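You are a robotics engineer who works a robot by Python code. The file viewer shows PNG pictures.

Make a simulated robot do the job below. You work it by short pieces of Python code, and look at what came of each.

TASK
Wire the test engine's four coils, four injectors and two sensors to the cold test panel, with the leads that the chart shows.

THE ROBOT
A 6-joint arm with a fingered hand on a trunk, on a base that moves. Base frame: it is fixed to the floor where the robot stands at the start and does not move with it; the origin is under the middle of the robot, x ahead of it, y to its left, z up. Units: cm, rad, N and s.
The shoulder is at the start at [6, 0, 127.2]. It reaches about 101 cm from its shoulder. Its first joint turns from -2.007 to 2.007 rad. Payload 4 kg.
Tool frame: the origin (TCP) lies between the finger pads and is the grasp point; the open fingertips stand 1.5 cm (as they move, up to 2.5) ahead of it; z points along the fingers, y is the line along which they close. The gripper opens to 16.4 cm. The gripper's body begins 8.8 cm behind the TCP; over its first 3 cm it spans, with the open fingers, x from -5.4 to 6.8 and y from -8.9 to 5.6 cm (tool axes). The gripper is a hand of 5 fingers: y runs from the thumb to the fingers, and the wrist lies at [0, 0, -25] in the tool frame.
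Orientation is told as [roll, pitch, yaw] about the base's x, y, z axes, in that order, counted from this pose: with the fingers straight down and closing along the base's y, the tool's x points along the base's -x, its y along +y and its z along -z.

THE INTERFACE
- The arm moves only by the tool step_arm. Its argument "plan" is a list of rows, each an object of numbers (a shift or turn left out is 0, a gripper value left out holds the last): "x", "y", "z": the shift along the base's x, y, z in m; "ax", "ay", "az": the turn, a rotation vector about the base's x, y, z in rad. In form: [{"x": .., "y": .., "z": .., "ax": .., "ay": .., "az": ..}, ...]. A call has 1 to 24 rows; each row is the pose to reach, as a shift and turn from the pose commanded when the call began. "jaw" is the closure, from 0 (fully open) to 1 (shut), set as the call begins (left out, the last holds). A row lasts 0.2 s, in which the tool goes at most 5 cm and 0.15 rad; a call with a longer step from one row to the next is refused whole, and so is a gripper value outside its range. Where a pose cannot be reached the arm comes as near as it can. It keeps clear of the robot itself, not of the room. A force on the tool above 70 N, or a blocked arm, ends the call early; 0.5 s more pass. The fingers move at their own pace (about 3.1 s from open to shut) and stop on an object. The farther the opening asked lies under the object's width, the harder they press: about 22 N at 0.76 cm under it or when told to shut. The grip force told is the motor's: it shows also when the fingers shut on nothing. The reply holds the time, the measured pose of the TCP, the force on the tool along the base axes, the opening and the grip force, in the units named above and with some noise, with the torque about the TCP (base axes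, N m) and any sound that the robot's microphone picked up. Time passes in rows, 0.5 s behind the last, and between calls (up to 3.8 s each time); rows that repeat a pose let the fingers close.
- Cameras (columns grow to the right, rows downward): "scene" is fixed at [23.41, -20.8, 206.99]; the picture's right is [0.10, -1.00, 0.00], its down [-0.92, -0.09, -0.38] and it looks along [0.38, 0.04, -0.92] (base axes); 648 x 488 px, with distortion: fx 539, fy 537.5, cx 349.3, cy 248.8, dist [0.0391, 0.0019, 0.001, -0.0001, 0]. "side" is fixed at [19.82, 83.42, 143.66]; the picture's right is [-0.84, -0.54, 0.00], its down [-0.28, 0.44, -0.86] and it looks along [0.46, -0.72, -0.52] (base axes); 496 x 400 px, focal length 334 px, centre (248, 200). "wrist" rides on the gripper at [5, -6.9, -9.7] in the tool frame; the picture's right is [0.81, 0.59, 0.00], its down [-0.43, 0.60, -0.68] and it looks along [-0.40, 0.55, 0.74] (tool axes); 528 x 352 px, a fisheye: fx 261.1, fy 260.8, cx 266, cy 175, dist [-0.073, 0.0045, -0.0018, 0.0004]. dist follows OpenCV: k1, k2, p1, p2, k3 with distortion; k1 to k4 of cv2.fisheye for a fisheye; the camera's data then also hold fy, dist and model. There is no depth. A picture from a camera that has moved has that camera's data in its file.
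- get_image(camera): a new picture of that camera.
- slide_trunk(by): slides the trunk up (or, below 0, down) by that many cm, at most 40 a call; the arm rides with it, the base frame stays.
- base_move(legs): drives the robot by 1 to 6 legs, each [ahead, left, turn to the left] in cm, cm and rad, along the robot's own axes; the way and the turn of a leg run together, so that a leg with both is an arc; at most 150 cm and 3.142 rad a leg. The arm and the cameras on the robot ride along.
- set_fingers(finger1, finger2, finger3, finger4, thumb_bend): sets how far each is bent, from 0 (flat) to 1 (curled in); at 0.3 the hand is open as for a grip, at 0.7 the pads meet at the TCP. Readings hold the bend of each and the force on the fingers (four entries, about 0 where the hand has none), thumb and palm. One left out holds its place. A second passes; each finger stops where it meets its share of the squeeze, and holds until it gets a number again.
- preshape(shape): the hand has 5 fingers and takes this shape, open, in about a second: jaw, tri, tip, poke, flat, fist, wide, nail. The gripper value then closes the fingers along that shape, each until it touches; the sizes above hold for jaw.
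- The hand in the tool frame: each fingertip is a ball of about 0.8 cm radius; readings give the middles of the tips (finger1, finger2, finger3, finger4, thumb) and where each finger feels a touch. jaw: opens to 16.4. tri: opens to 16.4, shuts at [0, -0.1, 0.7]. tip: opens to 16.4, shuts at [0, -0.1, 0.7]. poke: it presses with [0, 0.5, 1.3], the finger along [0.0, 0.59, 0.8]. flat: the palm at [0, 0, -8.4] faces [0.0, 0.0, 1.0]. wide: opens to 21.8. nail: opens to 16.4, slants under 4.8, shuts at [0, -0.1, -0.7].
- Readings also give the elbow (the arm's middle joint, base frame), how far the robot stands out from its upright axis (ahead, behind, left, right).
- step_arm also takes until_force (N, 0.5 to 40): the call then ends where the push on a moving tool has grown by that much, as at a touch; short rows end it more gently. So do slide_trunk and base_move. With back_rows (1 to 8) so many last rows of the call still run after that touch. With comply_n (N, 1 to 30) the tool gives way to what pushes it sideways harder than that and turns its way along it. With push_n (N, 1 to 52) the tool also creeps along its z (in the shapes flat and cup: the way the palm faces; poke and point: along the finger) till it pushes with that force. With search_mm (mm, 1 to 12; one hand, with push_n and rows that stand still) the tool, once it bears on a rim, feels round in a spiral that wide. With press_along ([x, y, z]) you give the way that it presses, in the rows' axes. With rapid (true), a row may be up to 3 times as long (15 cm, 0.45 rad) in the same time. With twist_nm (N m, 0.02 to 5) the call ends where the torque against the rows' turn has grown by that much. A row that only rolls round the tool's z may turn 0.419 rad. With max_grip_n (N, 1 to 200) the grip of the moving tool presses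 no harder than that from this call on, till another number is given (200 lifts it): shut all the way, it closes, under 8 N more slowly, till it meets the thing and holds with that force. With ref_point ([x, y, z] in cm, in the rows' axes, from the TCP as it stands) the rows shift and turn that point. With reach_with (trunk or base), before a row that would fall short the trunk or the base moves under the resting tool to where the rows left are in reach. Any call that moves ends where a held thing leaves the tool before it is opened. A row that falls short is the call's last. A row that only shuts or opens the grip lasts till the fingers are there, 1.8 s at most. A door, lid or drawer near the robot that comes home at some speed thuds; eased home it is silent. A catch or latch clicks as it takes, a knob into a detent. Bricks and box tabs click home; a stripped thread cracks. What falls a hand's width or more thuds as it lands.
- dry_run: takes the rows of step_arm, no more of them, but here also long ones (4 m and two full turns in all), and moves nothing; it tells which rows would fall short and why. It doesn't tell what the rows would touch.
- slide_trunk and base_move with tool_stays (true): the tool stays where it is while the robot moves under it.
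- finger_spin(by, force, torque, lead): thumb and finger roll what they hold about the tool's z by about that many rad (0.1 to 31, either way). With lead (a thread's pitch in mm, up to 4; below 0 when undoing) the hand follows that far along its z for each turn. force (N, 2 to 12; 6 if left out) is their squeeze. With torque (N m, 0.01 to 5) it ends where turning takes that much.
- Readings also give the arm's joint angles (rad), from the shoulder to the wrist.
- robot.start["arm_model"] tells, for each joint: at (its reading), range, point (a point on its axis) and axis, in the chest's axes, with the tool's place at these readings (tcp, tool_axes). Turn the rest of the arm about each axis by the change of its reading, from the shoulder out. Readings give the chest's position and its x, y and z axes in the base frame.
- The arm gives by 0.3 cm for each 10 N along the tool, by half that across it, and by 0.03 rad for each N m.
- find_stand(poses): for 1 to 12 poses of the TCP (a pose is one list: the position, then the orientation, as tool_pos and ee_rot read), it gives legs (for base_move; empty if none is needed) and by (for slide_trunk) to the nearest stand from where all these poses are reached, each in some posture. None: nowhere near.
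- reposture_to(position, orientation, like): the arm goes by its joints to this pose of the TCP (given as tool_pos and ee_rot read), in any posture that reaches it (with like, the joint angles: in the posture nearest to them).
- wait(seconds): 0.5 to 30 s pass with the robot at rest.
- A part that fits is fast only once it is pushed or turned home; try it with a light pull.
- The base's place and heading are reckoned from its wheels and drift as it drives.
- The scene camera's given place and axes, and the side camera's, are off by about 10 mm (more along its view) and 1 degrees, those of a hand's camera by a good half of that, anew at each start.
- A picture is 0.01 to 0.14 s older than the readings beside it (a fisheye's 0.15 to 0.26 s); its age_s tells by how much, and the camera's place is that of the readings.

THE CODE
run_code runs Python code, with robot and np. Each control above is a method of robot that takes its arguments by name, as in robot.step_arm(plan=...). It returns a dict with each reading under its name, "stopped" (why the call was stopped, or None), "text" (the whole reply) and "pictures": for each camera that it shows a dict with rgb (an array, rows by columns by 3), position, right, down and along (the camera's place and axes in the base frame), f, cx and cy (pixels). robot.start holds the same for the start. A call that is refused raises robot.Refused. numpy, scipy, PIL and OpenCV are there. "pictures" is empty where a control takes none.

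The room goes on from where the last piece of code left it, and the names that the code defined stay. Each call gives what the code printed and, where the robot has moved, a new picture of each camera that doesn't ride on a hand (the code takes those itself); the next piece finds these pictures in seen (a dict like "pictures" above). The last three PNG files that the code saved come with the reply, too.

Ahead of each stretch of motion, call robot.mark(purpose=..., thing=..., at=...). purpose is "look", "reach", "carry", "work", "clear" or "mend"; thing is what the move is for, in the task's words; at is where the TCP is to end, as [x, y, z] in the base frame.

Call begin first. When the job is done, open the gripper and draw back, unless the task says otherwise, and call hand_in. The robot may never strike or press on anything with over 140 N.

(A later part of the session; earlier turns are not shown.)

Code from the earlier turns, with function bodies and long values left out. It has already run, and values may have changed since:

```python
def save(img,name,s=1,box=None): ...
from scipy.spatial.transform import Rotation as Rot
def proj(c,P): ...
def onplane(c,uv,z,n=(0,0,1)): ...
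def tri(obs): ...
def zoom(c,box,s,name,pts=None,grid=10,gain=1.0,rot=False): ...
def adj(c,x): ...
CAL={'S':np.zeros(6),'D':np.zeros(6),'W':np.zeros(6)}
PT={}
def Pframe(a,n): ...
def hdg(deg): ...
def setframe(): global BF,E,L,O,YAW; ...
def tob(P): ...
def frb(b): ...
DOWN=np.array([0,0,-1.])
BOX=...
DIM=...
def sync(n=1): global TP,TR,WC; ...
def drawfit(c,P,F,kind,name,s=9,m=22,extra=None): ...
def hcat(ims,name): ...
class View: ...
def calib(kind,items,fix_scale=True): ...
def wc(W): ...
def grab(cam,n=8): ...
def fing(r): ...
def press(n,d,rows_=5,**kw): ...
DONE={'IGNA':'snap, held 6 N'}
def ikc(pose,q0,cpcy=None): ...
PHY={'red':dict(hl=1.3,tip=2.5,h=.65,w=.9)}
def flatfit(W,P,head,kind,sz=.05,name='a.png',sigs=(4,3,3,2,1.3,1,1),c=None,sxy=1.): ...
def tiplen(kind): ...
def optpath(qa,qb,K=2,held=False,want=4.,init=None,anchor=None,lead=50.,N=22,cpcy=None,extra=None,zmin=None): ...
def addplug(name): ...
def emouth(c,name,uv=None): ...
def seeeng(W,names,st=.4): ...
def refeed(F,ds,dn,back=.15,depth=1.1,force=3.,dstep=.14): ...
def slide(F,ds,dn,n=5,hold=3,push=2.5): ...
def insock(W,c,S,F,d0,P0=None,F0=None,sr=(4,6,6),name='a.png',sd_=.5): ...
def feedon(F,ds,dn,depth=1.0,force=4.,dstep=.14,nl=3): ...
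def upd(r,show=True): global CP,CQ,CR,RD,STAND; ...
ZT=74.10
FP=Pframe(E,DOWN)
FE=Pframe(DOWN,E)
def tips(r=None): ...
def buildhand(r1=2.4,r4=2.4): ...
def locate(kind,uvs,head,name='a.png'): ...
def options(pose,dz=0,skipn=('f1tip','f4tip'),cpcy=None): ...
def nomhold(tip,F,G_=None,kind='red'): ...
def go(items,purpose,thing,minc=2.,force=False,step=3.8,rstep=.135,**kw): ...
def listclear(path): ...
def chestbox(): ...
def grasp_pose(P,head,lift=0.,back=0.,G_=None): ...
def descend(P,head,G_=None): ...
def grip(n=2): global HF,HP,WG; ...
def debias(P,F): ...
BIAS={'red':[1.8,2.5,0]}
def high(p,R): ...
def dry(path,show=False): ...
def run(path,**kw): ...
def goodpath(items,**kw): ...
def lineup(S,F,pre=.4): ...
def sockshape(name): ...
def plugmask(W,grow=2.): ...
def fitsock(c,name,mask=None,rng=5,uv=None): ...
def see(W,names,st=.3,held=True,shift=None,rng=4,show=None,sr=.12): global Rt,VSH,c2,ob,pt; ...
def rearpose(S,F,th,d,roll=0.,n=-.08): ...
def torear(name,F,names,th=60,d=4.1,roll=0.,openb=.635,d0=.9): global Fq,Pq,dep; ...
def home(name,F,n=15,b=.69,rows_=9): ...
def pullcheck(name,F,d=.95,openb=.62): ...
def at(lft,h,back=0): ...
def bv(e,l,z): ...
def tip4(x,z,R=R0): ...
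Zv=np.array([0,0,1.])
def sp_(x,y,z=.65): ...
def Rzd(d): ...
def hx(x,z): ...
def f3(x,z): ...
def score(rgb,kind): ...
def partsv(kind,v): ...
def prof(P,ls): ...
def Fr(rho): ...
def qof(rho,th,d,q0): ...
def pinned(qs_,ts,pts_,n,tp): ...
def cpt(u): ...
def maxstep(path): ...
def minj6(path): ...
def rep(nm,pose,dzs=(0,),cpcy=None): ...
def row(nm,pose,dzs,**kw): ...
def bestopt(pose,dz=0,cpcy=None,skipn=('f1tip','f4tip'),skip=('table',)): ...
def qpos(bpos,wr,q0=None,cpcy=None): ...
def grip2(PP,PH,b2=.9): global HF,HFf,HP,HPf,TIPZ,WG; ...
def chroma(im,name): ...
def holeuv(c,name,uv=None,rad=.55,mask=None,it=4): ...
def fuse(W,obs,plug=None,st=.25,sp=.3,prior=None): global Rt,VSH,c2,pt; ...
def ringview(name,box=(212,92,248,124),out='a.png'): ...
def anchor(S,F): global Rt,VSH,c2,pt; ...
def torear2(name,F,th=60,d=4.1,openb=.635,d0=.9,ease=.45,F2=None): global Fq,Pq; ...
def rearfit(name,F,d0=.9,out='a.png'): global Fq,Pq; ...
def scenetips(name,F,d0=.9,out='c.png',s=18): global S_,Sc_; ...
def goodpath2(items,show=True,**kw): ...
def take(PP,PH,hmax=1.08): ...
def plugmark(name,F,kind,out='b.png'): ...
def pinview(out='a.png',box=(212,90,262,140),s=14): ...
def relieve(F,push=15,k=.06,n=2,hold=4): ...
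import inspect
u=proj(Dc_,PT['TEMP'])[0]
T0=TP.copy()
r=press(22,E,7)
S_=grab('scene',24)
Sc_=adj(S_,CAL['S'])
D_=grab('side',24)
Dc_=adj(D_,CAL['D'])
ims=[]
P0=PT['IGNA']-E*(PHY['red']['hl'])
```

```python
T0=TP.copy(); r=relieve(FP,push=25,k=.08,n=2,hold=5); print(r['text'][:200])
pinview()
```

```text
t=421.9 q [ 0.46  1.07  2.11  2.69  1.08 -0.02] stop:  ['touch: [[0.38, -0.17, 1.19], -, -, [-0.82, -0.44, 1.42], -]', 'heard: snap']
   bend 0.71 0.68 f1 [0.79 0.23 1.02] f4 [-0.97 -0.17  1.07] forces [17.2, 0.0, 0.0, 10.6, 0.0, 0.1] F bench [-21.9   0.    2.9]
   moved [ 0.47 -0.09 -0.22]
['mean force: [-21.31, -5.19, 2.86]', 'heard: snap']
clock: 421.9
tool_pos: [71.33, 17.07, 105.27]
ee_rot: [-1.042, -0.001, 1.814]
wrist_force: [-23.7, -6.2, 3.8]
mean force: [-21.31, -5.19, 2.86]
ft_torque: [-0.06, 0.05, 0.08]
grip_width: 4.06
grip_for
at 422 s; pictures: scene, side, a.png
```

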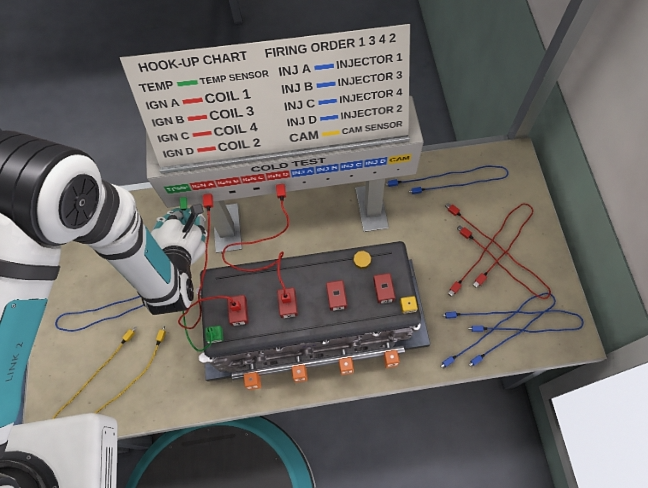

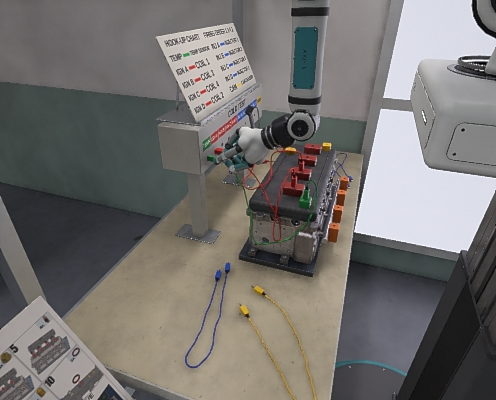

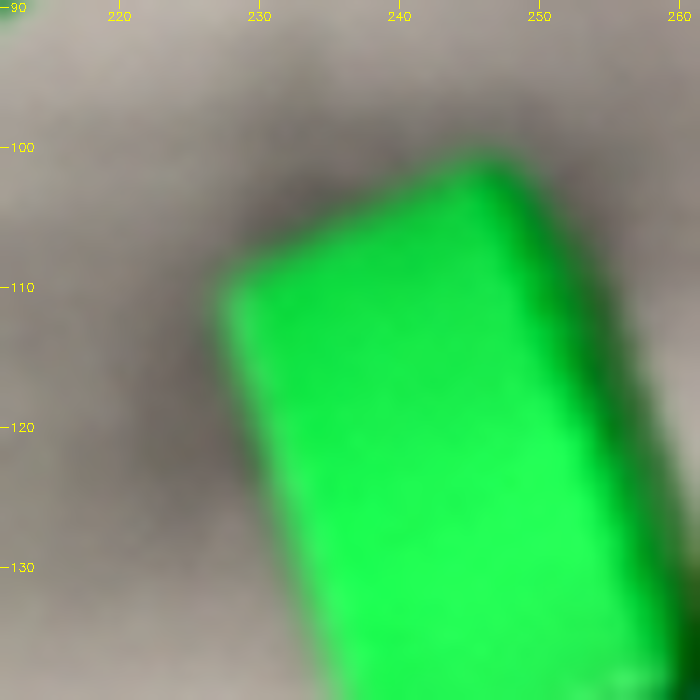

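```python
DONE['TEMP']='snap'; addplug('TEMP')
Wp=pullcheck('TEMP',FP,d=1.2)
save(WC['rgb'],'c.png',2); print(DONE)
S_=grab('scene',16); Sc_=adj(S_,CAL['S']); D_=grab('side',16); Dc_=adj(D_,CAL['D'])
zoom(Dc_,(160,130,360,400),4,'a.png'); zoom(Sc_,(30,190,330,430),4,'b.png')
```

```text
t=423.3 q [ 0.47  1.07  2.12  2.69  1.09 -0.03] stop:  ['touch: [[0.61, -0.7, 1.15], -, -, [-0.84, -0.66, 1.54], -]']
   bend 0.69 0.68 f1 [ 0.9  -0.34  0.98] f4 [-1.02 -0.41  1.14] forces [6.6, 0.0, 0.0, 6.0, 0.0, 0.1] F bench [-5.2  0.8 -0.6]
   bench [ -4.22  23.04 105.04]
   pull -5.2 N
t=424.6 q [ 0.47  1.07  2.12  2.69  1.09 -0.03] stop:  
   bend 0.62 0.62 f1 [ 2.21 -0.77  1.05] f4 [-2.25 -0.62  0.97] forces [0.1, 0.0, 0.0, 0.0, 0.0, 0.1] F bench [-1.7  0.2 -0.2]
{'IGNA': 'snap, held 6 N', 'c1': 'snap', 'c2': 'snap', 'IGND': 'snap', 'temp': 'snap', 'TEMP': 'snap'}
at 425 s; pictures: scene, side, c.png, a.png, b.png
```

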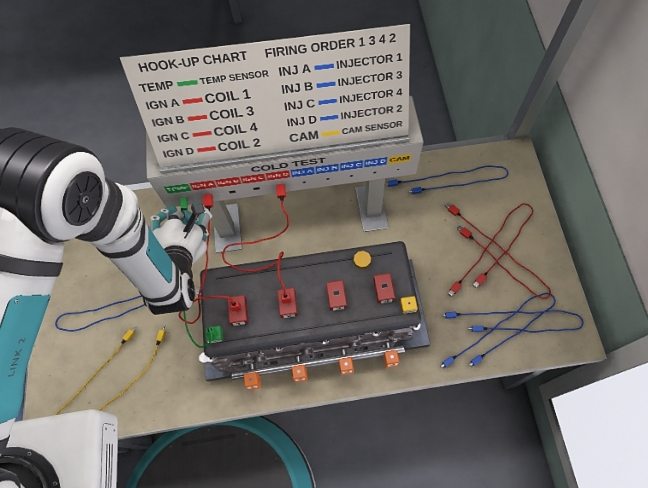

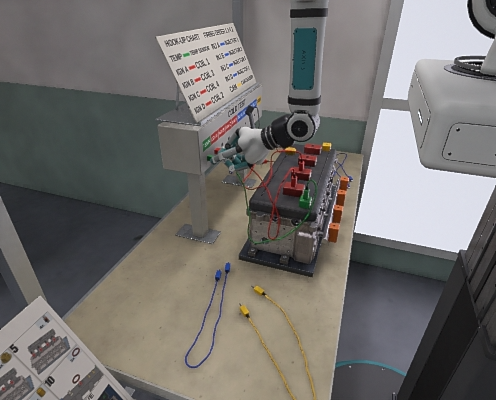

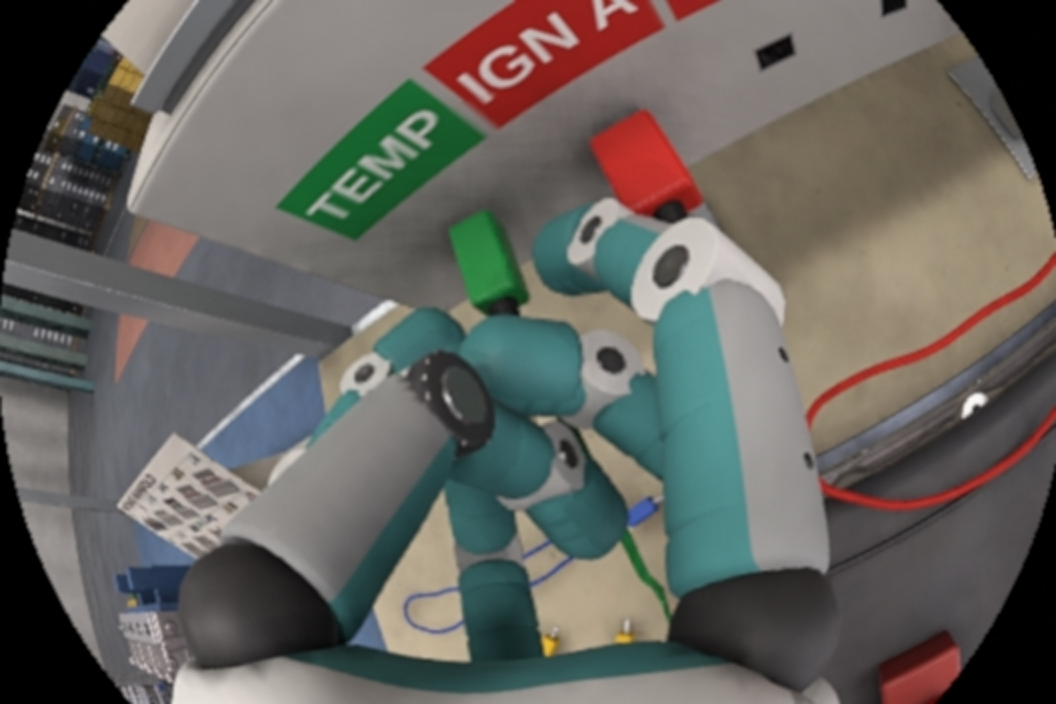

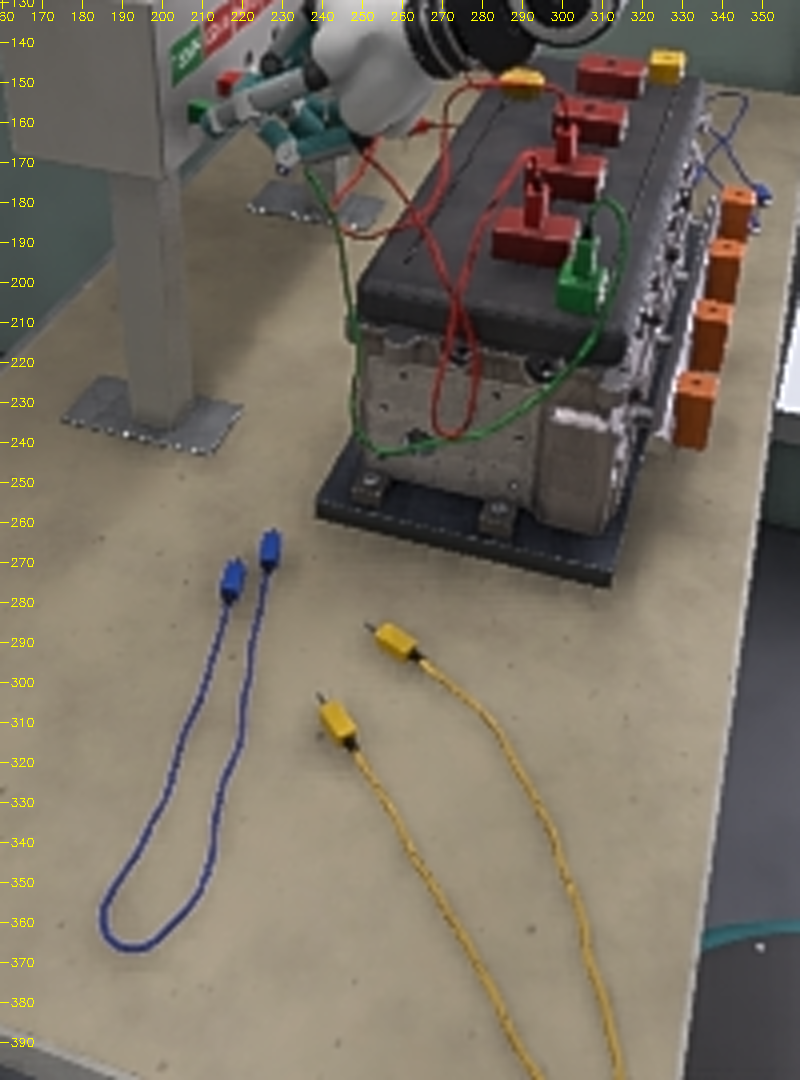

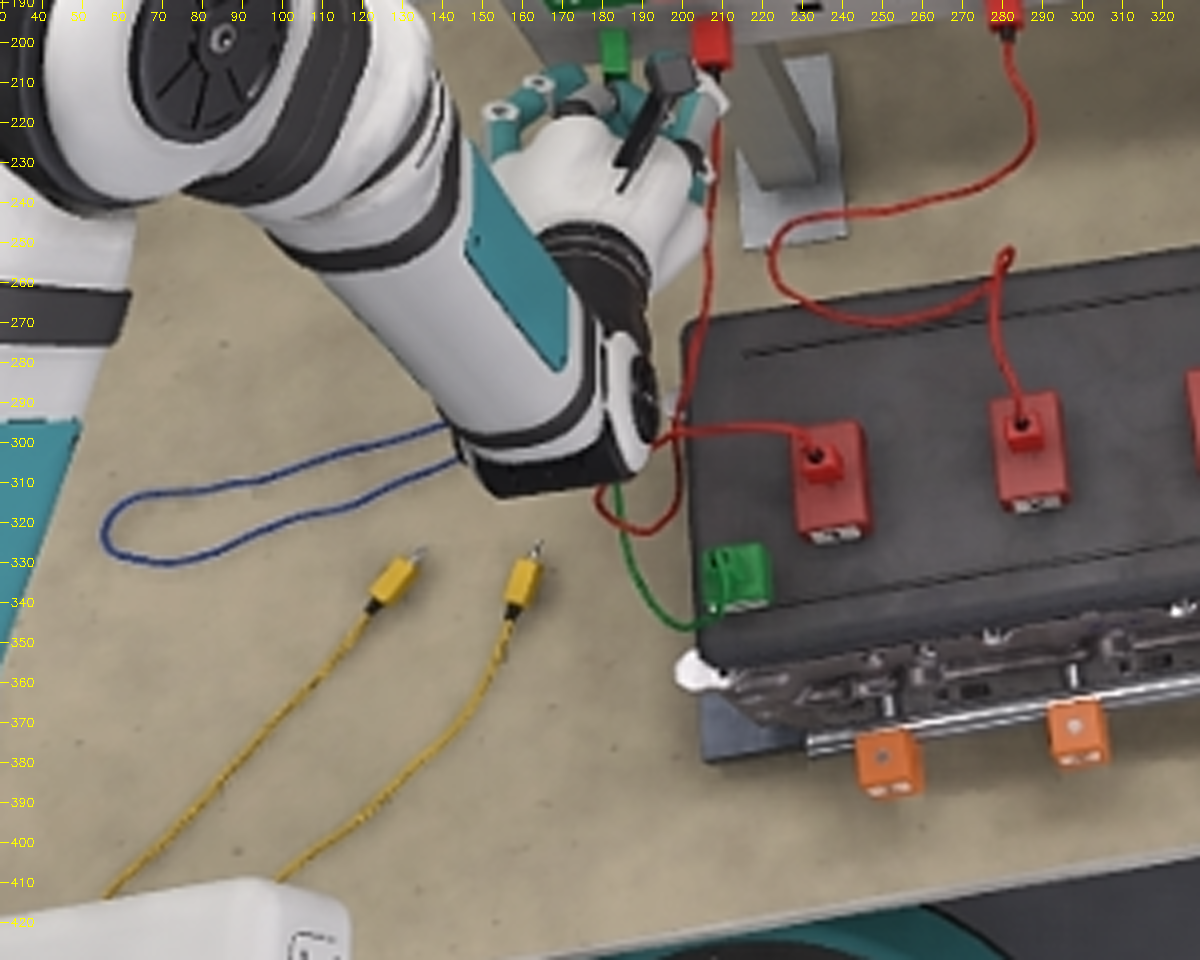

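```python
KIND='blue'
Pa,Ha=locate('blue',{'D':(218,275)},-80,'a.png')
Pb,Hb=locate('blue',{'D':(227,267)},-80,'b.png')
Fa=Pframe(hdg(Ha),DOWN); print('b from a',(Pb-Pa)@Fa)
for nm,P,H in (('b4a',Pa,Ha),('b4b',Pb,Hb)):
    rep(nm,grasp_pose(P,H,0,0),(0,-15))
print(DIM['blue'],BOX.keys())
```

```text
plug bench [-7.74 36.9  74.95] head (bench) -73.3 res 0.11
plug bench [-8.87 32.27 74.95] head (bench) -69.5 res 0.01
b from a [ 4.11  2.42 -0.  ]
b4a dz 0
   [-0.29  1.76  1.17 -1.28  0.64 -0.37] m 0.77 [(1.3, 'table', 'f3dip'), (5.6, 'loop1', 'cam')]
   [-0.29  1.76  1.17  1.86 -0.64  2.78] m 0.23 [(1.3, 'table', 'f2dip'), (5.6, 'loop1', 'cam')]
b4a dz -15
   [-0.29  1.32  1.64 -1.32  0.63 -0.31] m 0.78 [(1.3, 'table', 'f2dip'), (5.6, 'loop1', 'cam')]
   [-0.29  1.32  1.64  1.82 -0.63  2.83] m 0.18 [(1.3, 'table', 'f2dip'), (5.6, 'loop1', 'cam')]
b4b dz 0
   [-0.19  1.73  1.28 -1.56  0.6  -0.22] m 0.81 [(1.1, 'loop1', 'cam'), (1.3, 'table', 'f2dip')]
   [-0.19  1.73  1.28  1.59 -0.6   2.92] m 0.08 [(1.1, 'loop1', 'cam'), (1.3, 'table', 'f2dip')]
b4b dz -15
   [-0.19  1.3   1.74 -1.59  0.6  -0.18] m 0.81 [(1.1, 'loop1', 'cam'), (1.3, 'table', 'f2dip')]
   [-0.19  1.3   1.74  1.56 -0.6   2.96] m 0.05 [(1.1, 'loop1', 'cam'), (1.3, 'table', 'f2dip')]
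{'b': [2.6, 1.4, 1.3], 't': [0.95, 0.55, 0.55], 'rb': 0.14, 'rt': 0.1} dict_keys(['table', 'engine', 'ebase', 'elugs', 'panel', 'postL', 'postR', 'ch1', 'ch2', 'ch3', 'oil', 'wall', 'frameL', 'frameR', 'board', 'rail', 'c1', 'c2', 'c3', 'c4', 'temp', 'cam', 'i1', 'i2', 'i3', 'i4', 'board2', 'PIGNA', 'CIGNA', 'Pc1', 'loop1', 'Pc2', 'loop2', 'chest', 'PIGND', 'CIGND', 'loop3', 'Ptemp', 'loop1b', 'PTEMP', 'CTEMP'])
at 425 s; pictures: a.png, b.png
```

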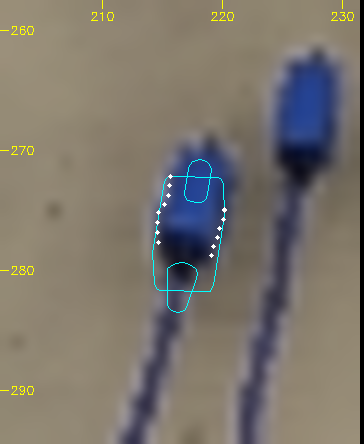

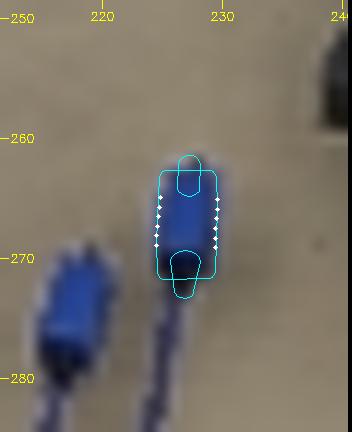

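```python
Pa=onplane(Dc_,(217.8,274.3),ZT+.75); Pb=onplane(Dc_,(227.2,266.2),ZT+.75); print(tob(Pa),tob(Pb))
for uv in [(216,283),(211,300),(200,335),(225.5,275),(222,295),(220,315)]: print(uv,tob(onplane(Dc_,uv,ZT+.3)))
for k in ('loop1','loop1b','loop2','loop3','CTEMP','CIGNA'): print(k,BOX[k])
# green cord points
for a,b in [((184,310),(250,238)),((186,330),(280,238)),((200,346),(309,213)),((211,340),(315,190))]:
    try: print(tob(tri([(Sc_,a),(Dc_,b)])[0] if isinstance(tri([(Sc_,a),(Dc_,b)]),tuple) else tri([(Sc_,a),(Dc_,b)])))
    except Exception as e: print(e)
print(CQ)
```

```text
[-7.42 35.78 74.85] [-8.69 31.76 74.85]
(216, 283) [-8.11 38.67 74.4 ]
(211, 300) [-9.35 44.73 74.4 ]
(200, 335) [-11.34  55.35  74.4 ]
(225.5, 275) [-9.42 34.88 74.4 ]
(222, 295) [-11.42  42.15  74.4 ]
(220, 315) [-13.52  48.4   74.4 ]
loop1 ([-22, 22, 84], [-17, 30, 96])
loop1b ([-17, 19, 94], [-9, 24, 101])
loop2 ([-22, 14, 93], [-18, 24, 100])
loop3 ([-16, 8, 93], [-6, 18, 100])
CTEMP ([-9, np.float64(22.64645458848776), 90], [-6, np.float64(23.64645458848776), np.float64(104.50371598919209)])
CIGNA ([-9, 17.5, 96], [-6, 19, 103.5])
[-16.41  29.42  84.91]
[-23.36  28.44  86.83]
[-29.57  23.85  93.7 ]
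[-30.04  20.35  99.  ]
[ 0.47  1.07  2.12  2.69  1.09 -0.03]
at 425 s; pictures: none, as the robot has not moved
```

```python
BOX['loop1']=([-26,22,83],[-14,30,96]); BOX['loopG']=([-16,22.5,85],[-8,28,100]); BOX['loopG2']=([-31,19,90],[-26,27,102])
def FEh(h): return Pframe(DOWN,hdg(YAW+h))
print(FE,FEh(0))
for h in (-60,-45,-30,-15,0,15,30,45,60,90):
    F=FEh(h); ps=nomhold(PT['i1'],F,kind='blue')
    for dz in (0,-15):
        print('i1 head',h,'dz',dz,[(o[0],o[1],o[2]) for o in bestopt(ps,dz,skip=('table','i1'))])
for ro in (-30,-15,0,15,30):
    F=FP@Rot.from_euler('x',ro,degrees=True).as_matrix(); ps=nomhold(PT['INJA'],F,kind='blue')
    print('INJA roll',ro,[(o[0],o[1],o[2]) for o in bestopt(ps,0)])
```

```text
[[ 0.   -0.24  0.97]
 [ 0.    0.97  0.24]
 [-1.    0.    0.  ]] [[ 0.   -0.24  0.97]
 [ 0.    0.97  0.24]
 [-1.    0.    0.  ]]
i1 head -60 dz 0 [(-0.17, [0.47, 1.7, 2.16, 0.46, -1.59, 0.37], (2.3, 'elugs', 'f1dip')), (-0.17, [0.47, 1.7, 2.16, -2.68, 1.59, -2.78], (2.3, 'elugs', 'f1dip'))]
i1 head -60 dz -15 [(-0.19, [0.47, 1.28, 2.59, -2.68, 1.6, -2.77], (1.4, 'chest', 'wrist')), (-0.19, [0.47, 1.28, 2.59, 0.46, -1.6, 0.37], (1.4, 'chest', 'wrist'))]
i1 head -45 dz 0 [(-0.27, [1.0, 1.72, 2.17, -0.18, -1.69, -0.15], (2.9, 'chest', 'fore')), (-0.27, [1.0, 1.72, 2.17, 2.96, 1.69, 2.99], (2.9, 'chest', 'fore'))]
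i1 head -45 dz -15 [(-0.3, [1.0, 1.31, 2.6, -0.18, -1.71, -0.15], (-3.3, 'chest', 'fore')), (-0.3, [1.0, 1.31, 2.6, 2.96, 1.71, 2.99], (-3.3, 'chest', 'fore'))]
i1 head -30 dz 0 [(-0.02, [1.42, 1.67, 2.14, 2.44, 1.43, 2.63], (4.2, 'engine', 'f2pip')), (-0.02, [1.42, 1.67, 2.14, -0.7, -1.43, -0.51], (4.1, 'engine', 'f2pip'))]
i1 head -30 dz -15 [(-0.02, [1.42, 1.24, 2.57, 2.44, 1.43, 2.64], (-1.8, 'chest', 'fore')), (-0.02, [1.42, 1.24, 2.57, -0.7, -1.43, -0.51], (-1.8, 'chest', 'fore'))]
i1 head -15 dz 0 [(0.24, [1.58, 1.59, 2.08, 2.1, 1.17, 2.57], (4.8, 'rail', 'f1dip')), (0.24, [1.58, 1.59, 2.08, -1.04, -1.17, -0.57], (4.8, 'rail', 'f1dip'))]
i1 head -15 dz -15 [(0.07, [1.58, 1.15, 2.49, 2.09, 1.15, 2.61], (1.3, 'chest', 'fore')), (0.07, [1.58, 1.15, 2.49, -1.05, -1.15, -0.53], (1.3, 'chest', 'fore'))]
i1 head 0 dz 0 [(0.35, [1.61, 1.54, 2.0, -1.34, -1.0, -0.48], (5.3, 'rail', 'f1dip')), (0.34, [1.61, 1.54, 2.0, 1.8, 1.0, 2.66], (5.3, 'rail', 'f1dip'))]
i1 head 0 dz -15 [(0.17, [1.61, 1.09, 2.39, 1.76, 0.99, 2.74], (4.6, 'chest', 'wrist')), (0.17, [1.61, 1.09, 2.39, -1.38, -0.99, -0.41], (4.6, 'chest', 'wrist'))]
i1 head 15 dz 0 [(0.38, [1.58, 1.5, 1.9, -1.65, -0.91, -0.32], (4.8, 'rail', 'f4dip')), (0.18, [1.58, 1.5, 1.9, 1.49, 0.91, 2.83], (4.8, 'rail', 'f4dip'))]
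i1 head 15 dz -15 [(0.29, [1.58, 1.06, 2.27, -1.7, -0.92, -0.23], (4.8, 'rail', 'f4dip')), (0.09, [1.58, 1.06, 2.27, 1.44, 0.92, 2.91], (4.8, 'rail', 'f4dip'))]
i1 head 30 dz 0 [(0.44, [1.51, 1.48, 1.79, -1.95, -0.91, -0.15], (4.1, 'engine', 'f3pip')), (0.01, [1.51, 1.48, 1.79, 1.19, 0.91, 2.99], (4.2, 'engine', 'f3pip'))]
i1 head 30 dz -15 [(0.42, [1.51, 1.05, 2.15, -2.0, -0.93, -0.06], (4.1, 'engine', 'f3pip')), (-0.08, [1.51, 1.05, 2.15, 1.14, 0.93, 3.08], (4.2, 'engine', 'f3pip'))]
i1 head 45 dz 0 [(0.46, [1.43, 1.49, 1.67, -2.21, -0.95, -0.01], (3.3, 'elugs', 'f4dip')), (-0.13, [1.43, 1.49, 1.67, 0.93, 0.95, 3.13], (3.3, 'elugs', 'f4dip'))]
i1 head 45 dz -15 [(0.42, [1.43, 1.06, 2.02, -2.25, -0.99, 0.05], (3.3, 'elugs', 'f4dip')), (-0.09, [1.43, 1.06, 2.02, 0.89, 0.99, -3.09], (3.3, 'elugs', 'f4dip'))]
i1 head 60 dz 0 [(0.39, [1.34, 1.5, 1.55, -2.43, -1.03, 0.07], (2.3, 'elugs', 'f4dip')), (-0.07, [1.34, 1.5, 1.55, 0.71, 1.03, -3.07], (2.3, 'elugs', 'f4dip'))]
i1 head 60 dz -15 [(0.34, [1.34, 1.09, 1.9, -2.45, -1.07, 0.12], (2.3, 'elugs', 'f4dip')), (-0.02, [1.34, 1.09, 1.9, 0.69, 1.07, -3.02], (2.3, 'elugs', 'f4dip'))]
i1 head 90 dz 0 [(0.09, [1.14, 1.55, 1.34, -2.77, -1.19, 0.11], (-0.6, 'engine', 'kn')), (-0.03, [1.14, 1.55, 1.34, 0.37, 1.19, -3.03], (-0.6, 'engine', 'kn'))]
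i1 head 90 dz -15 [(0.09, [1.14, 1.14, 1.71, -2.77, -1.23, 0.13], (-0.6, 'engine', 'kn')), (-0.01, [1.14, 1.14, 1.71, 0.37, 1.23, -3.01], (-0.6, 'engine', 'kn'))]
INJA roll -30 [(0.61, [0.67, 1.02, 1.78, -0.08, -0.44, 2.39], (-0.6, 'PIGND', 'f4dip')), (-0.2, [0.67, 1.02, 1.78, 3.06, 0.44, -0.75], (-0.6, 'PIGND', 'f4dip'))]
INJA roll -15 [(0.64, [0.75, 1.01, 1.7, 2.22, 0.3, 0.15], (0.0, 'PIGND', 'f4dip')), (0.01, [0.75, 1.01, 1.7, -0.92, -0.3, -2.99], (0.0, 'PIGND', 'f4dip'))]
INJA roll 0 [(0.97, [0.82, 1.05, 1.56, 1.39, 0.44, 1.05], (1.0, 'PIGND', 'f4dip')), (0.92, [0.82, 1.05, 1.56, -1.76, -0.44, -2.09], (1.0, 'PIGND', 'f4dip'))]
INJA roll 15 [(0.71, [0.88, 1.15, 1.37, 1.09, 0.71, 1.45], (2.0, 'PIGND', 'f4dip')), (0.71, [0.88, 1.15, 1.37, -2.05, -0.71, -1.69], (2.0, 'PIGND', 'f4dip'))]
INJA roll 30 [(0.41, [0.93, 1.29, 1.13, 0.99, 1.0, 1.69], (2.0, 'panel', 'cam')), (0.41, [0.93, 1.29, 1.13, -2.15, -1.0, -1.45], (2.0, 'panel', 'cam'))]
at 425 s; pictures: none, as the robot has not moved
```

```python
for nm,P in (('b4a',Pa),('b4b',Pb)):
    for h in (-68,-75,-82):
        print(nm,h,[(o[0],o[1],o[2]) for o in bestopt(grasp_pose(P,h+YAW,0,0),0)])
for nm,P,h in (('yb',frb([-20.2,37.9,74.8]),-20),('ya',frb([-19,45.5,74.8]),-40)):
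    print(nm,h,[(o[0],o[1],o[2]) for o in bestopt(grasp_pose(P,h+YAW,0,0),0)])
```

```text
b4a -68 [(0.8, [-0.26, 1.75, 1.22, -1.44, 0.61, -0.31], (3.1, 'loop1', 'cam')), (0.17, [-0.26, 1.75, 1.22, 1.7, -0.61, 2.83], (3.1, 'loop1', 'cam'))]
b4a -75 [(0.77, [-0.26, 1.76, 1.15, -1.26, 0.65, -0.39], (3.7, 'loop1', 'cam')), (0.25, [-0.26, 1.76, 1.15, 1.89, -0.65, 2.75], (3.7, 'loop1', 'cam'))]
b4a -82 [(0.72, [-0.26, 1.79, 1.07, -1.09, 0.7, -0.45], (4.4, 'loop1', 'cam')), (0.31, [-0.26, 1.79, 1.07, 2.05, -0.7, 2.69], (4.4, 'loop1', 'cam'))]
b4b -68 [(0.82, [-0.18, 1.73, 1.3, -1.61, 0.6, -0.21], (-1.0, 'loop1', 'cam')), (0.07, [-0.18, 1.73, 1.3, 1.53, -0.6, 2.94], (-1.0, 'loop1', 'cam'))]
b4b -75 [(0.8, [-0.19, 1.74, 1.23, -1.41, 0.62, -0.29], (-0.3, 'loop1', 'cam')), (0.15, [-0.19, 1.74, 1.23, 1.73, -0.62, 2.85], (-0.4, 'loop1', 'cam'))]
b4b -82 [(0.76, [-0.19, 1.76, 1.16, -1.23, 0.65, -0.37], (0.3, 'loop1', 'cam')), (0.23, [-0.19, 1.76, 1.16, 1.92, -0.65, 2.77], (0.3, 'loop1', 'cam'))]
yb -20 [(0.11, [-0.21, 1.75, 1.78, 0.38, -0.96, -2.9], (1.3, 'loop1', 'cam')), (0.1, [-0.21, 1.75, 1.78, -2.76, 0.96, 0.25], (1.3, 'loop1', 'cam'))]
ya -40 [(0.73, [-0.58, 1.71, 1.62, -2.09, 0.68, 0.28], (10.2, 'loop1', 'cam')), (0.14, [-0.58, 1.71, 1.62, 1.05, -0.68, -2.86], (10.2, 'loop1', 'cam'))]
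at 425 s; pictures: none, as the robot has not moved
```

```python
PP,PH=Pb.copy(),-75+YAW; PP[2]=ZT+.65
q1=ikc((TP-E*2.5+Zv*4.5,TR),CQ)
qg=ikc(grasp_pose(PP,PH,4,3.5),[-0.19,1.74,1.23,1.73,-0.62,2.85])
qg2=ikc(grasp_pose(PP,PH,9,7),qg)
print(q1,qg2,qg)
w1=qpos([-9,34,111],[2.4,.6,.9],q1); w2=qpos([-10,42,97],[2.0,-.2,2.1],qg2)
o=optpath(q1,qg2,2,False,4.,init=[w1,w2]); print(o)
```

```text
[ 0.5   0.94  2.25  2.65  1.09 -0.03] [-0.34  1.48  1.53  1.83 -0.63  2.91] [-0.26  1.62  1.38  1.77 -0.62  2.9 ]
   opt cost 7.0, 2 s
[array([0.33, 0.78, 2.28, 2.33, 0.59, 0.89]), array([ 0.  ,  1.02,  1.96,  2.13, -0.04,  1.91])]
at 425 s; pictures: none, as the robot has not moved
```

```python
path=goodpath2([q1]+list(o)+[qg2,qg]); listclear(path)
```

```text
rows 22 margin 0.09 dq 0.20 q end [-0.26  1.62  1.38  1.77 -0.62  2.9 ] min clear [(0.8, 'PTEMP', 'f3dip', 0), (3.0, 'loop1', 'cam', 21)] end (3.0, 'loop1', 'cam', 21)
   way [[-5, 23, 107], [-5, 25, 112], [-6, 29, 110], [-9, 32, 108], [-11, 34, 106], [-12, 36, 102], [-11, 37, 98], [-11, 38, 94], [-12, 39, 91], [-11, 39, 87], [-10, 38, 81]] min|j6| 0.052 dry True
0 [ -5.  23. 107.] [ 0.48  1.02  2.17  2.68  1.09 -0.03] [(0.8, 'PTEMP', 'f3dip'), (1.3, 'CTEMP', 'f3pip')]
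2 [ -5.  25. 112.] [0.47 0.86 2.26 2.56 1.   0.14] [(3.4, 'panel', 'f1tip'), (4.9, 'CTEMP', 'f2pip')]
4 [ -6.  29. 110.] [0.42 0.81 2.27 2.45 0.84 0.44] [(4.1, 'PTEMP', 'f1tip'), (4.5, 'panel', 'f1tip')]
6 [ -9.  32. 108.] [0.36 0.79 2.27 2.36 0.67 0.75] [(5.1, 'PTEMP', 'f1dip'), (5.4, 'CTEMP', 'f1dip')]
8 [-11.  34. 106.] [0.29 0.8  2.26 2.29 0.49 1.05] [(5.2, 'loopG', 'f1tip'), (6.6, 'CTEMP', 'f1pip')]
10 [-12.  36. 102.] [0.19 0.86 2.16 2.23 0.29 1.39] [(4.1, 'loopG', 'f1dip'), (5.4, 'loop1', 'f1tip')]
12 [-11.  37.  98.] [0.06 0.97 2.02 2.16 0.06 1.76] [(4.0, 'loop1', 'f1dip'), (4.1, 'CTEMP', 'cam')]
14 [-11.  38.  94.] [-0.07  1.09  1.89  2.09 -0.16  2.11] [(4.5, 'loopG', 'cam'), (4.6, 'loop1', 'f1pip')]
16 [-12.  39.  91.] [-0.19  1.21  1.78  2.   -0.38  2.48] [(5.1, 'loopG', 'cam'), (6.1, 'loop1', 'f1dip')]
18 [-11.  39.  87.] [-0.31  1.37  1.63  1.89 -0.59  2.83] [(7.0, 'loop1', 'cam'), (7.6, 'loopG', 'cam')]
20 [-10.  38.  81.] [-0.29  1.59  1.42  1.78 -0.63  2.91] [(4.2, 'loop1', 'cam'), (5.4, 'table', 'f1tip')]
at 425 s; pictures: scene, side
```

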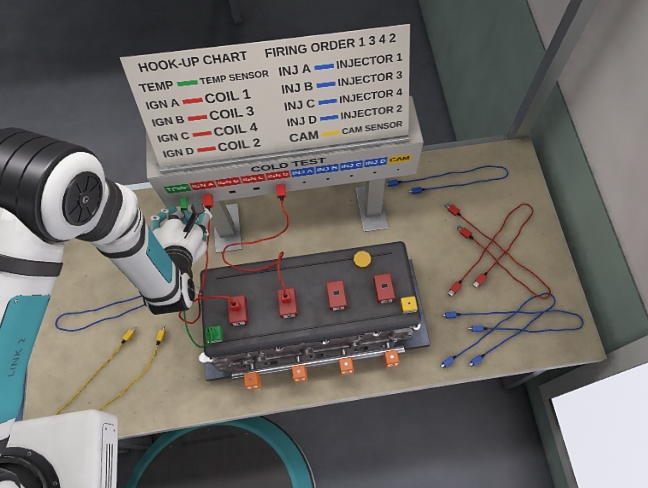

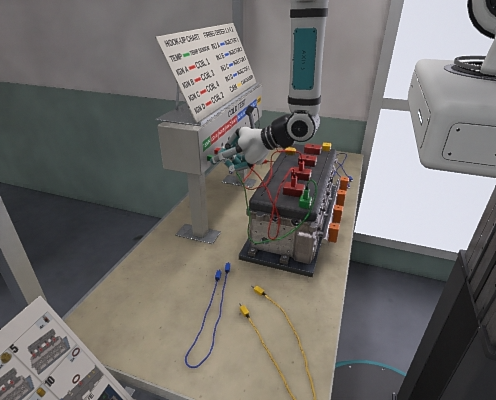

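```python
robot.mark(purpose='reach',thing='blue lead, first plug',at=grasp_pose(PP,PH)[0].round(1).tolist())
r=run(path); fing(r); sync(10); W1=WC
save(WC['rgb'],'c.png',2)
S_=grab('scene',16); Sc_=adj(S_,CAL['S']); D_=grab('side',16); Dc_=adj(D_,CAL['D'])
zoom(Dc_,(160,130,360,330),5,'a.png'); zoom(Sc_,(110,190,290,370),5,'b.png')
```

```text
t=429.4 q [-0.27  1.61  1.39  1.78 -0.62  2.89] stop:  
   err [0.   0.41 0.02] [-0.24  0.16  0.02] bench [-9.82 36.74 79.5 ]
   bend 0.62 0.62 f1 [ 2.43 -0.83  1.04] f4 [-2.26 -0.74  0.93] forces [0.0, 0.0, 0.0, 0.0, 0.1, 0.1] F bench [ 0.4 -0.7  0.4]
at 429 s; pictures: scene, side, c.png, a.png, b.png
```

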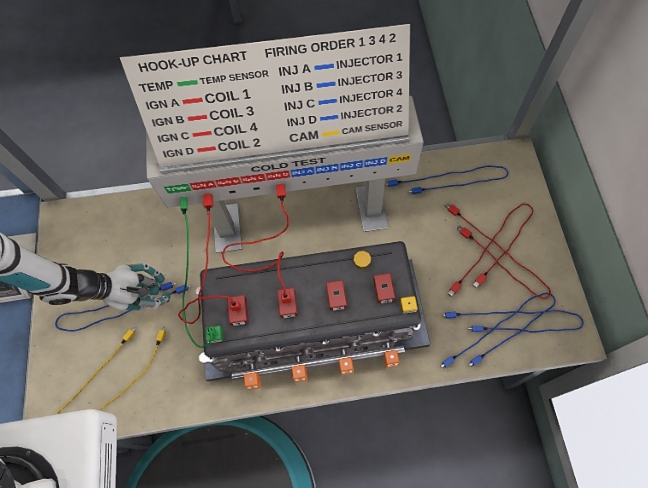

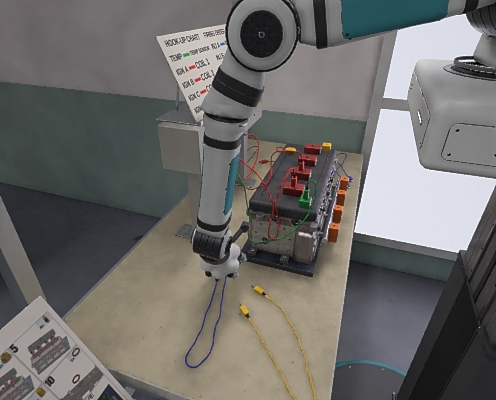

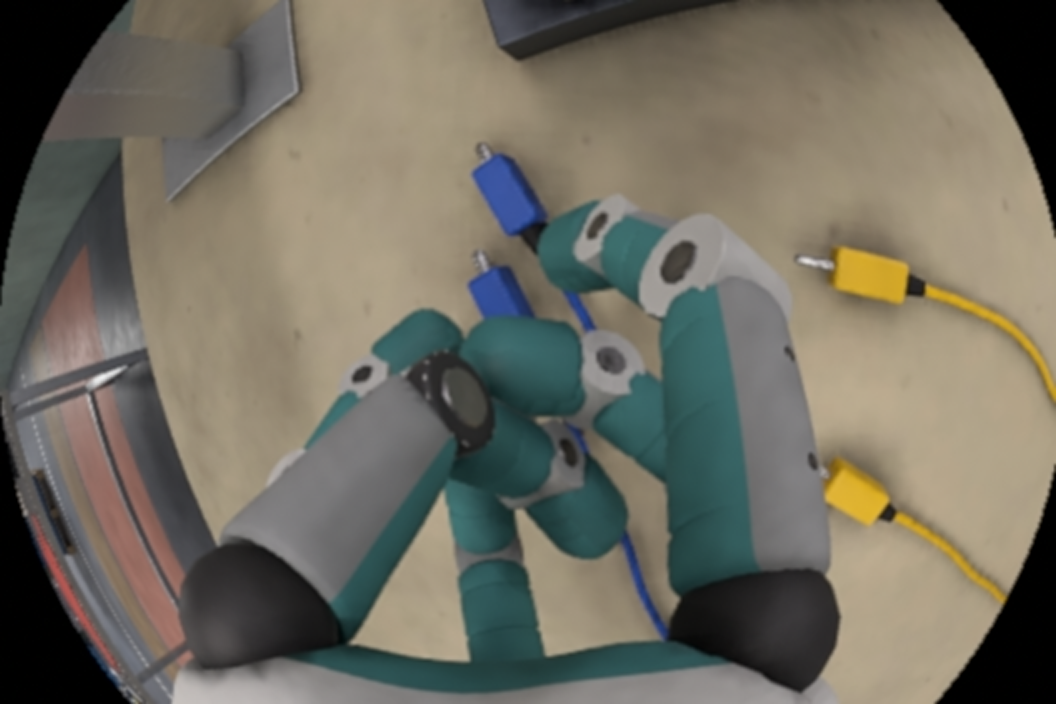

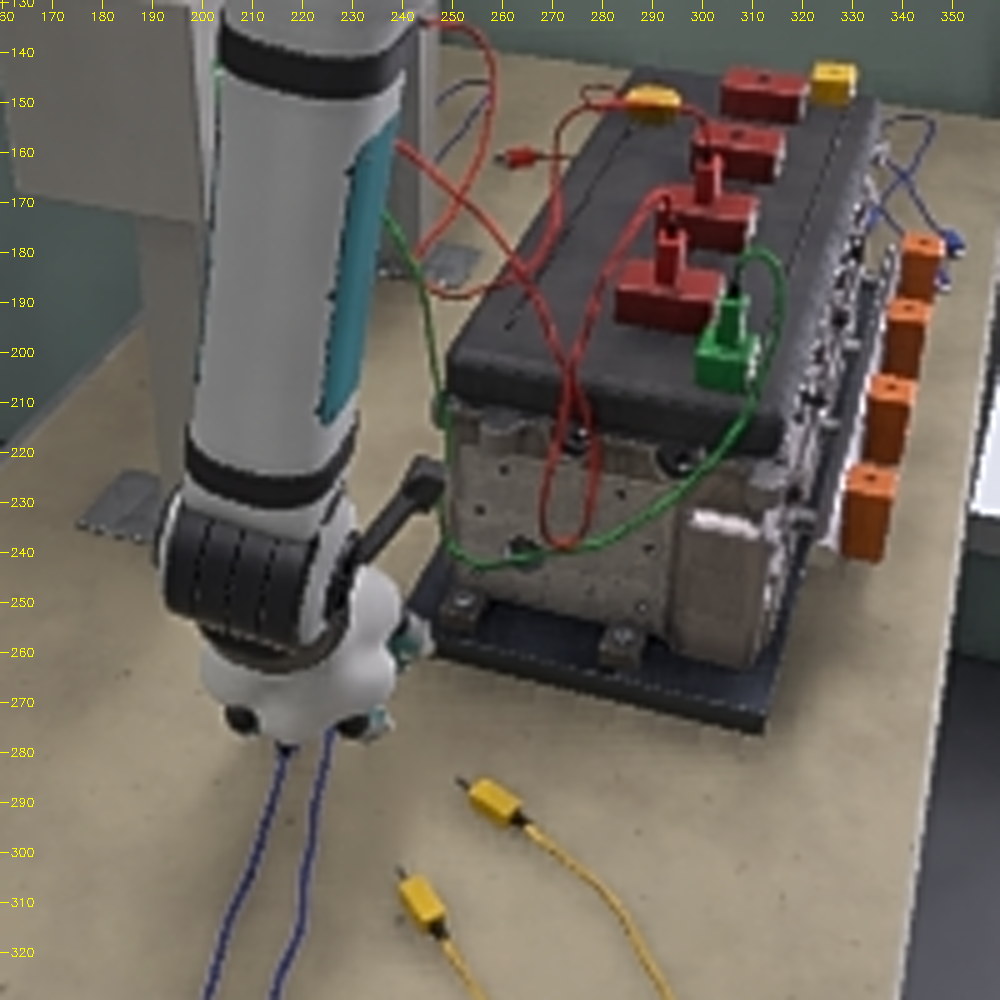

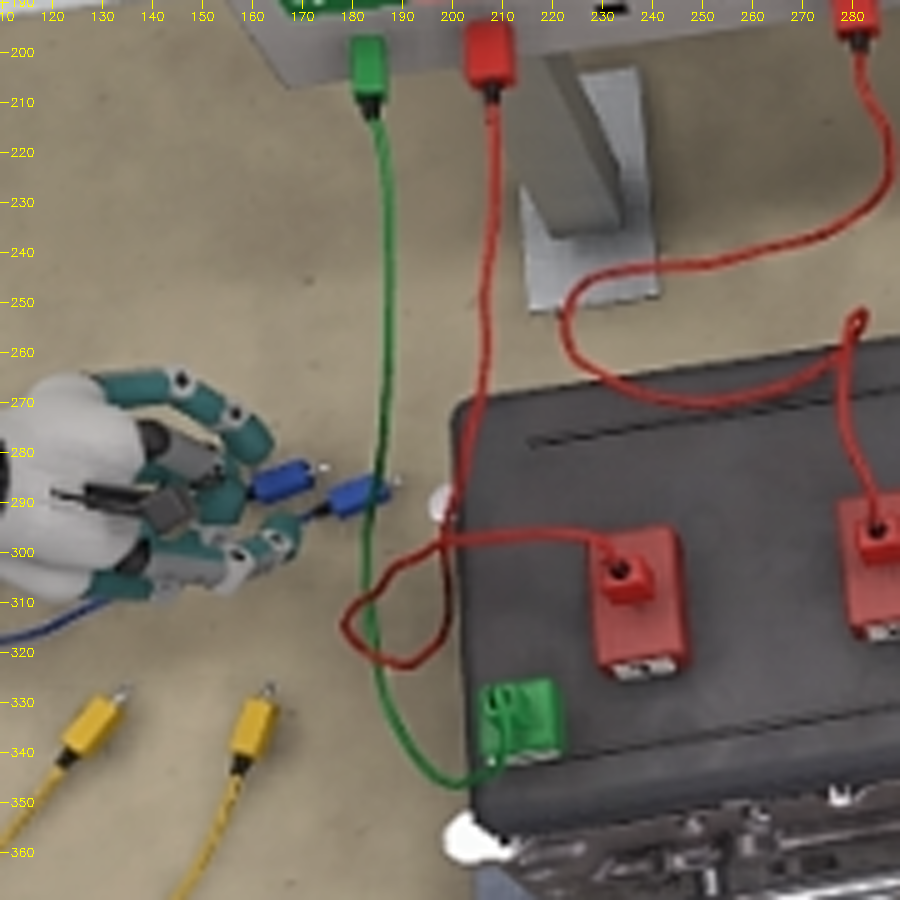

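```python
c=wc(W1); P0=onplane(c,(254.5,97.5),ZT+.7); print(tob(P0))
PP,PH=flatfit(W1,P0,PH,'blue',name='a.png')
x=calib('blue',[(c,PP,PH)])
zoom(W1,(225,62,290,135),12,'b.png')
cord=[tri([(Sc_,a),(Dc_,b)]) for a,b in [((187,240),(240,177)),((187,260),(244.5,195)),((185,280),(247.5,215)),((183,300),(249,236)),((183,312),(256,243))]]
for t in cord: print(tob(t[0] if isinstance(t,tuple) else t), t[1] if isinstance(t,tuple) else '')
g=grasp_pose(PP,PH); print('cam',tob(g[0]+g[1]@[5,-6.9,-9.7]))
```

```text
[-9.01 32.53 74.8 ]
flat: bench [-8.98 32.49 74.75] head -62.1 (bench -75.8) moved [ 0.03 -0.03 -0.   -0.83] sd [0.02 0.01 0.04 0.34] cost 22
blue dims [2.75 1.39 1.31 0.88 0.56 0.55 0.21 0.1 ] sd [0.03 0.02 0.07 0.06 0.07 0.15 0.03 0.05] 
 [[ 64.49  24.99  74.68 -61.65  -0.17   0.  ]]
[ -9.05  23.54 101.17] [[0.9, 3.8], [-2.6, -1.5]]
[-11.2   25.01  96.47] [[0.5, 2.2], [-1.6, -0.9]]
[-13.25  27.05  91.29] [[0.0, 0.2], [-0.2, -0.1]]
[-15.16  29.25  85.65] [[-0.4, -2.7], [2.0, 1.0]]
[-17.5   29.75  84.13] [[-0.4, -3.0], [2.3, 1.1]]
cam [-14.11  32.38  87.38]
at 429 s; pictures: a.png, b.png
```

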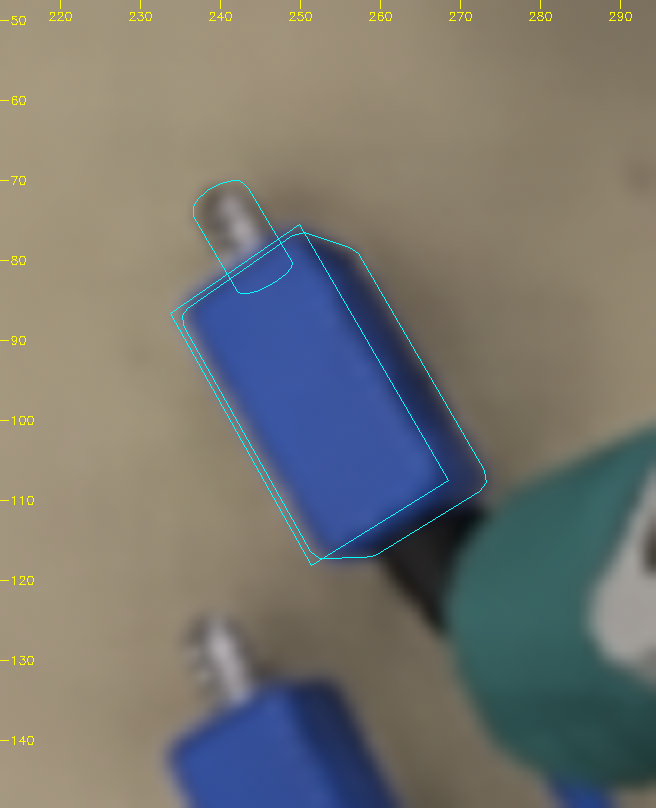

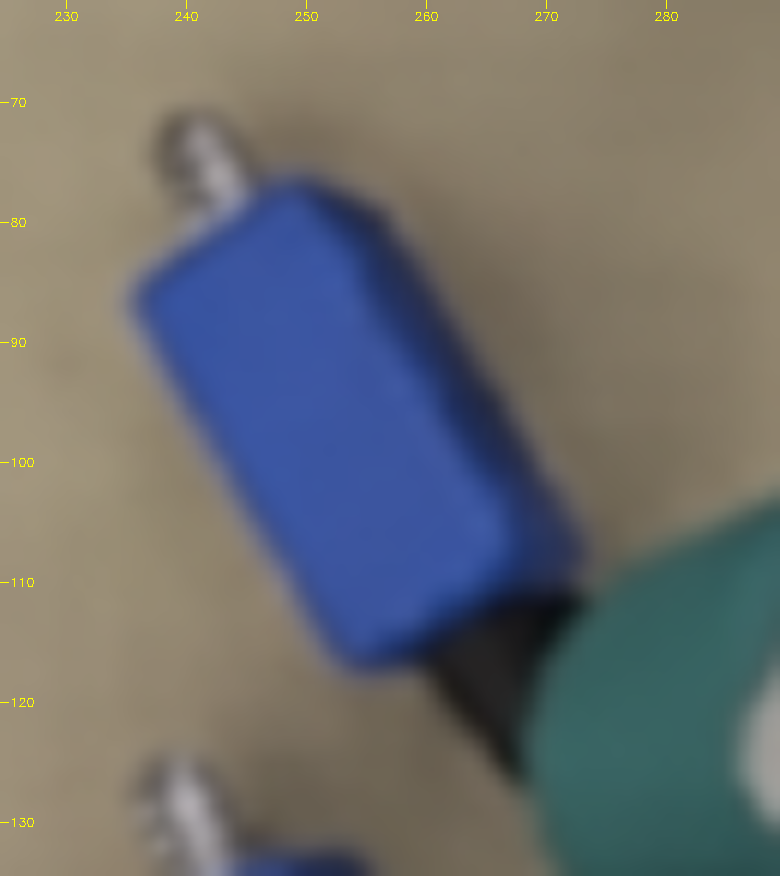

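```python
DIM['blue']={'b':[2.74,1.37,1.35],'t':[.89,.55,.55],'rb':.18,'rt':.1}; PHY['blue']=dict(hl=1.3,tip=2.25,h=.65,w=.65)
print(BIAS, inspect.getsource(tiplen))
PP,PH=flatfit(W1,PP,PH,'blue',name='a.png'); F=Pframe(hdg(PH),DOWN)
print('b4a pin tip',(onplane(c,(239,125),ZT+.65)-PP)@F, 'front corners',(onplane(c,(234,142),ZT+1.3)-PP)@F,(onplane(c,(247,133),ZT+1.3)-PP)@F)
print(tips())
```

```text
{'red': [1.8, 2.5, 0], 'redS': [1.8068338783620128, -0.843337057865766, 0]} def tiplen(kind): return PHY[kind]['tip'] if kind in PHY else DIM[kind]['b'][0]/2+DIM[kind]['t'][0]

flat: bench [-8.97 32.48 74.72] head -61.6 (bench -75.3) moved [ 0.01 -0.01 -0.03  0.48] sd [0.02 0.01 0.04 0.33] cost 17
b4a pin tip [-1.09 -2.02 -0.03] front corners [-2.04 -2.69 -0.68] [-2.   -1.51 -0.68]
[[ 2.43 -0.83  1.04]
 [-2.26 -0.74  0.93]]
at 429 s; pictures: a.png
```

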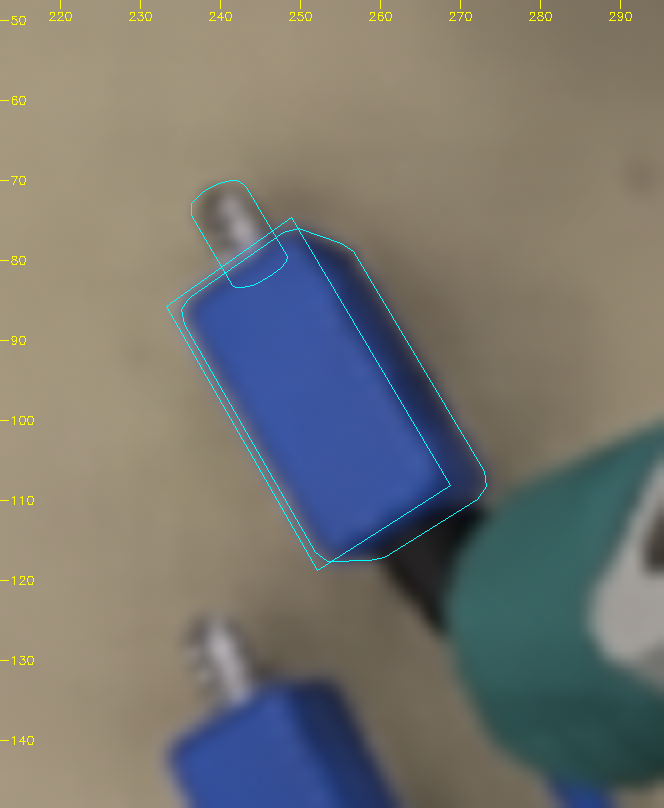

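```python
PP,PH=take(PP,PH); save(WC['rgb'],'c.png',2)
```

```text
t=431.6 q [-0.2   1.74  1.24  1.75 -0.62  2.85] stop:  
   err [-0.2  -0.16 -0.15] [-0.15  0.23  0.04] bench [-9.52 33.57 75.33]
   bend 0.62 0.62 f1 [ 2.43 -0.83  1.04] f4 [-2.26 -0.74  0.93] forces [0.1, 0.0, 0.0, 0.0, 0.0, 0.0] F bench [-0.3 -0.  -1. ]
flat: bench [-9.04 32.62 74.77] head -61.2 (bench -74.9) moved [-0.1   0.13  0.02  0.42] sd [0.02 0.01 0.04 0.47] cost 24
   tips in plug frame [[0.22, 2.65, -0.2], [0.12, -2.04, -0.21]] over bench [0.86 0.88]
t=432.9 q [-0.2   1.74  1.24  1.75 -0.62  2.85] stop:  ['touch: [[0.79, -0.35, 0.41], -, -, [-0.64, -0.24, 0.58], -]']
   bend 0.69 0.69 f1 [ 1.29 -0.29  0.7 ] f4 [-1.21 -0.33  0.77] forces [6.5, 0.1, 0.0, 6.6, 0.0, 0.0] F bench [ 0.4 -0.3  0.5]
t=433.8 q [-0.2   1.74  1.24  1.75 -0.62  2.85] stop:  ['touch: [[0.72, -0.24, 0.41], -, -, [-0.71, -0.1, 0.44], -]']
   bend 0.69 0.69 f1 [ 1.28 -0.25  0.68] f4 [-1.24 -0.19  0.72] forces [7.9, 0.0, 0.1, 8.0, 0.1, 0.0] F bench [ 0.3 -0.7  1.8]
   tips over bench [0.85 0.77] TIPZ -0.16
in hand: shift [-0.15  0.04  0.05] roll,pitch,yaw [-0.  -0.2 -1.1] sd [0.02, 0.03, 0.07, 1.24, 1.21, 1.05] cost 29 co [-0.15, 0.0] tips [[-0.22, 1.23, -0.2], [-0.2, -1.29, -0.13]]
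at 434 s; pictures: scene, side, a.png, c.png
```

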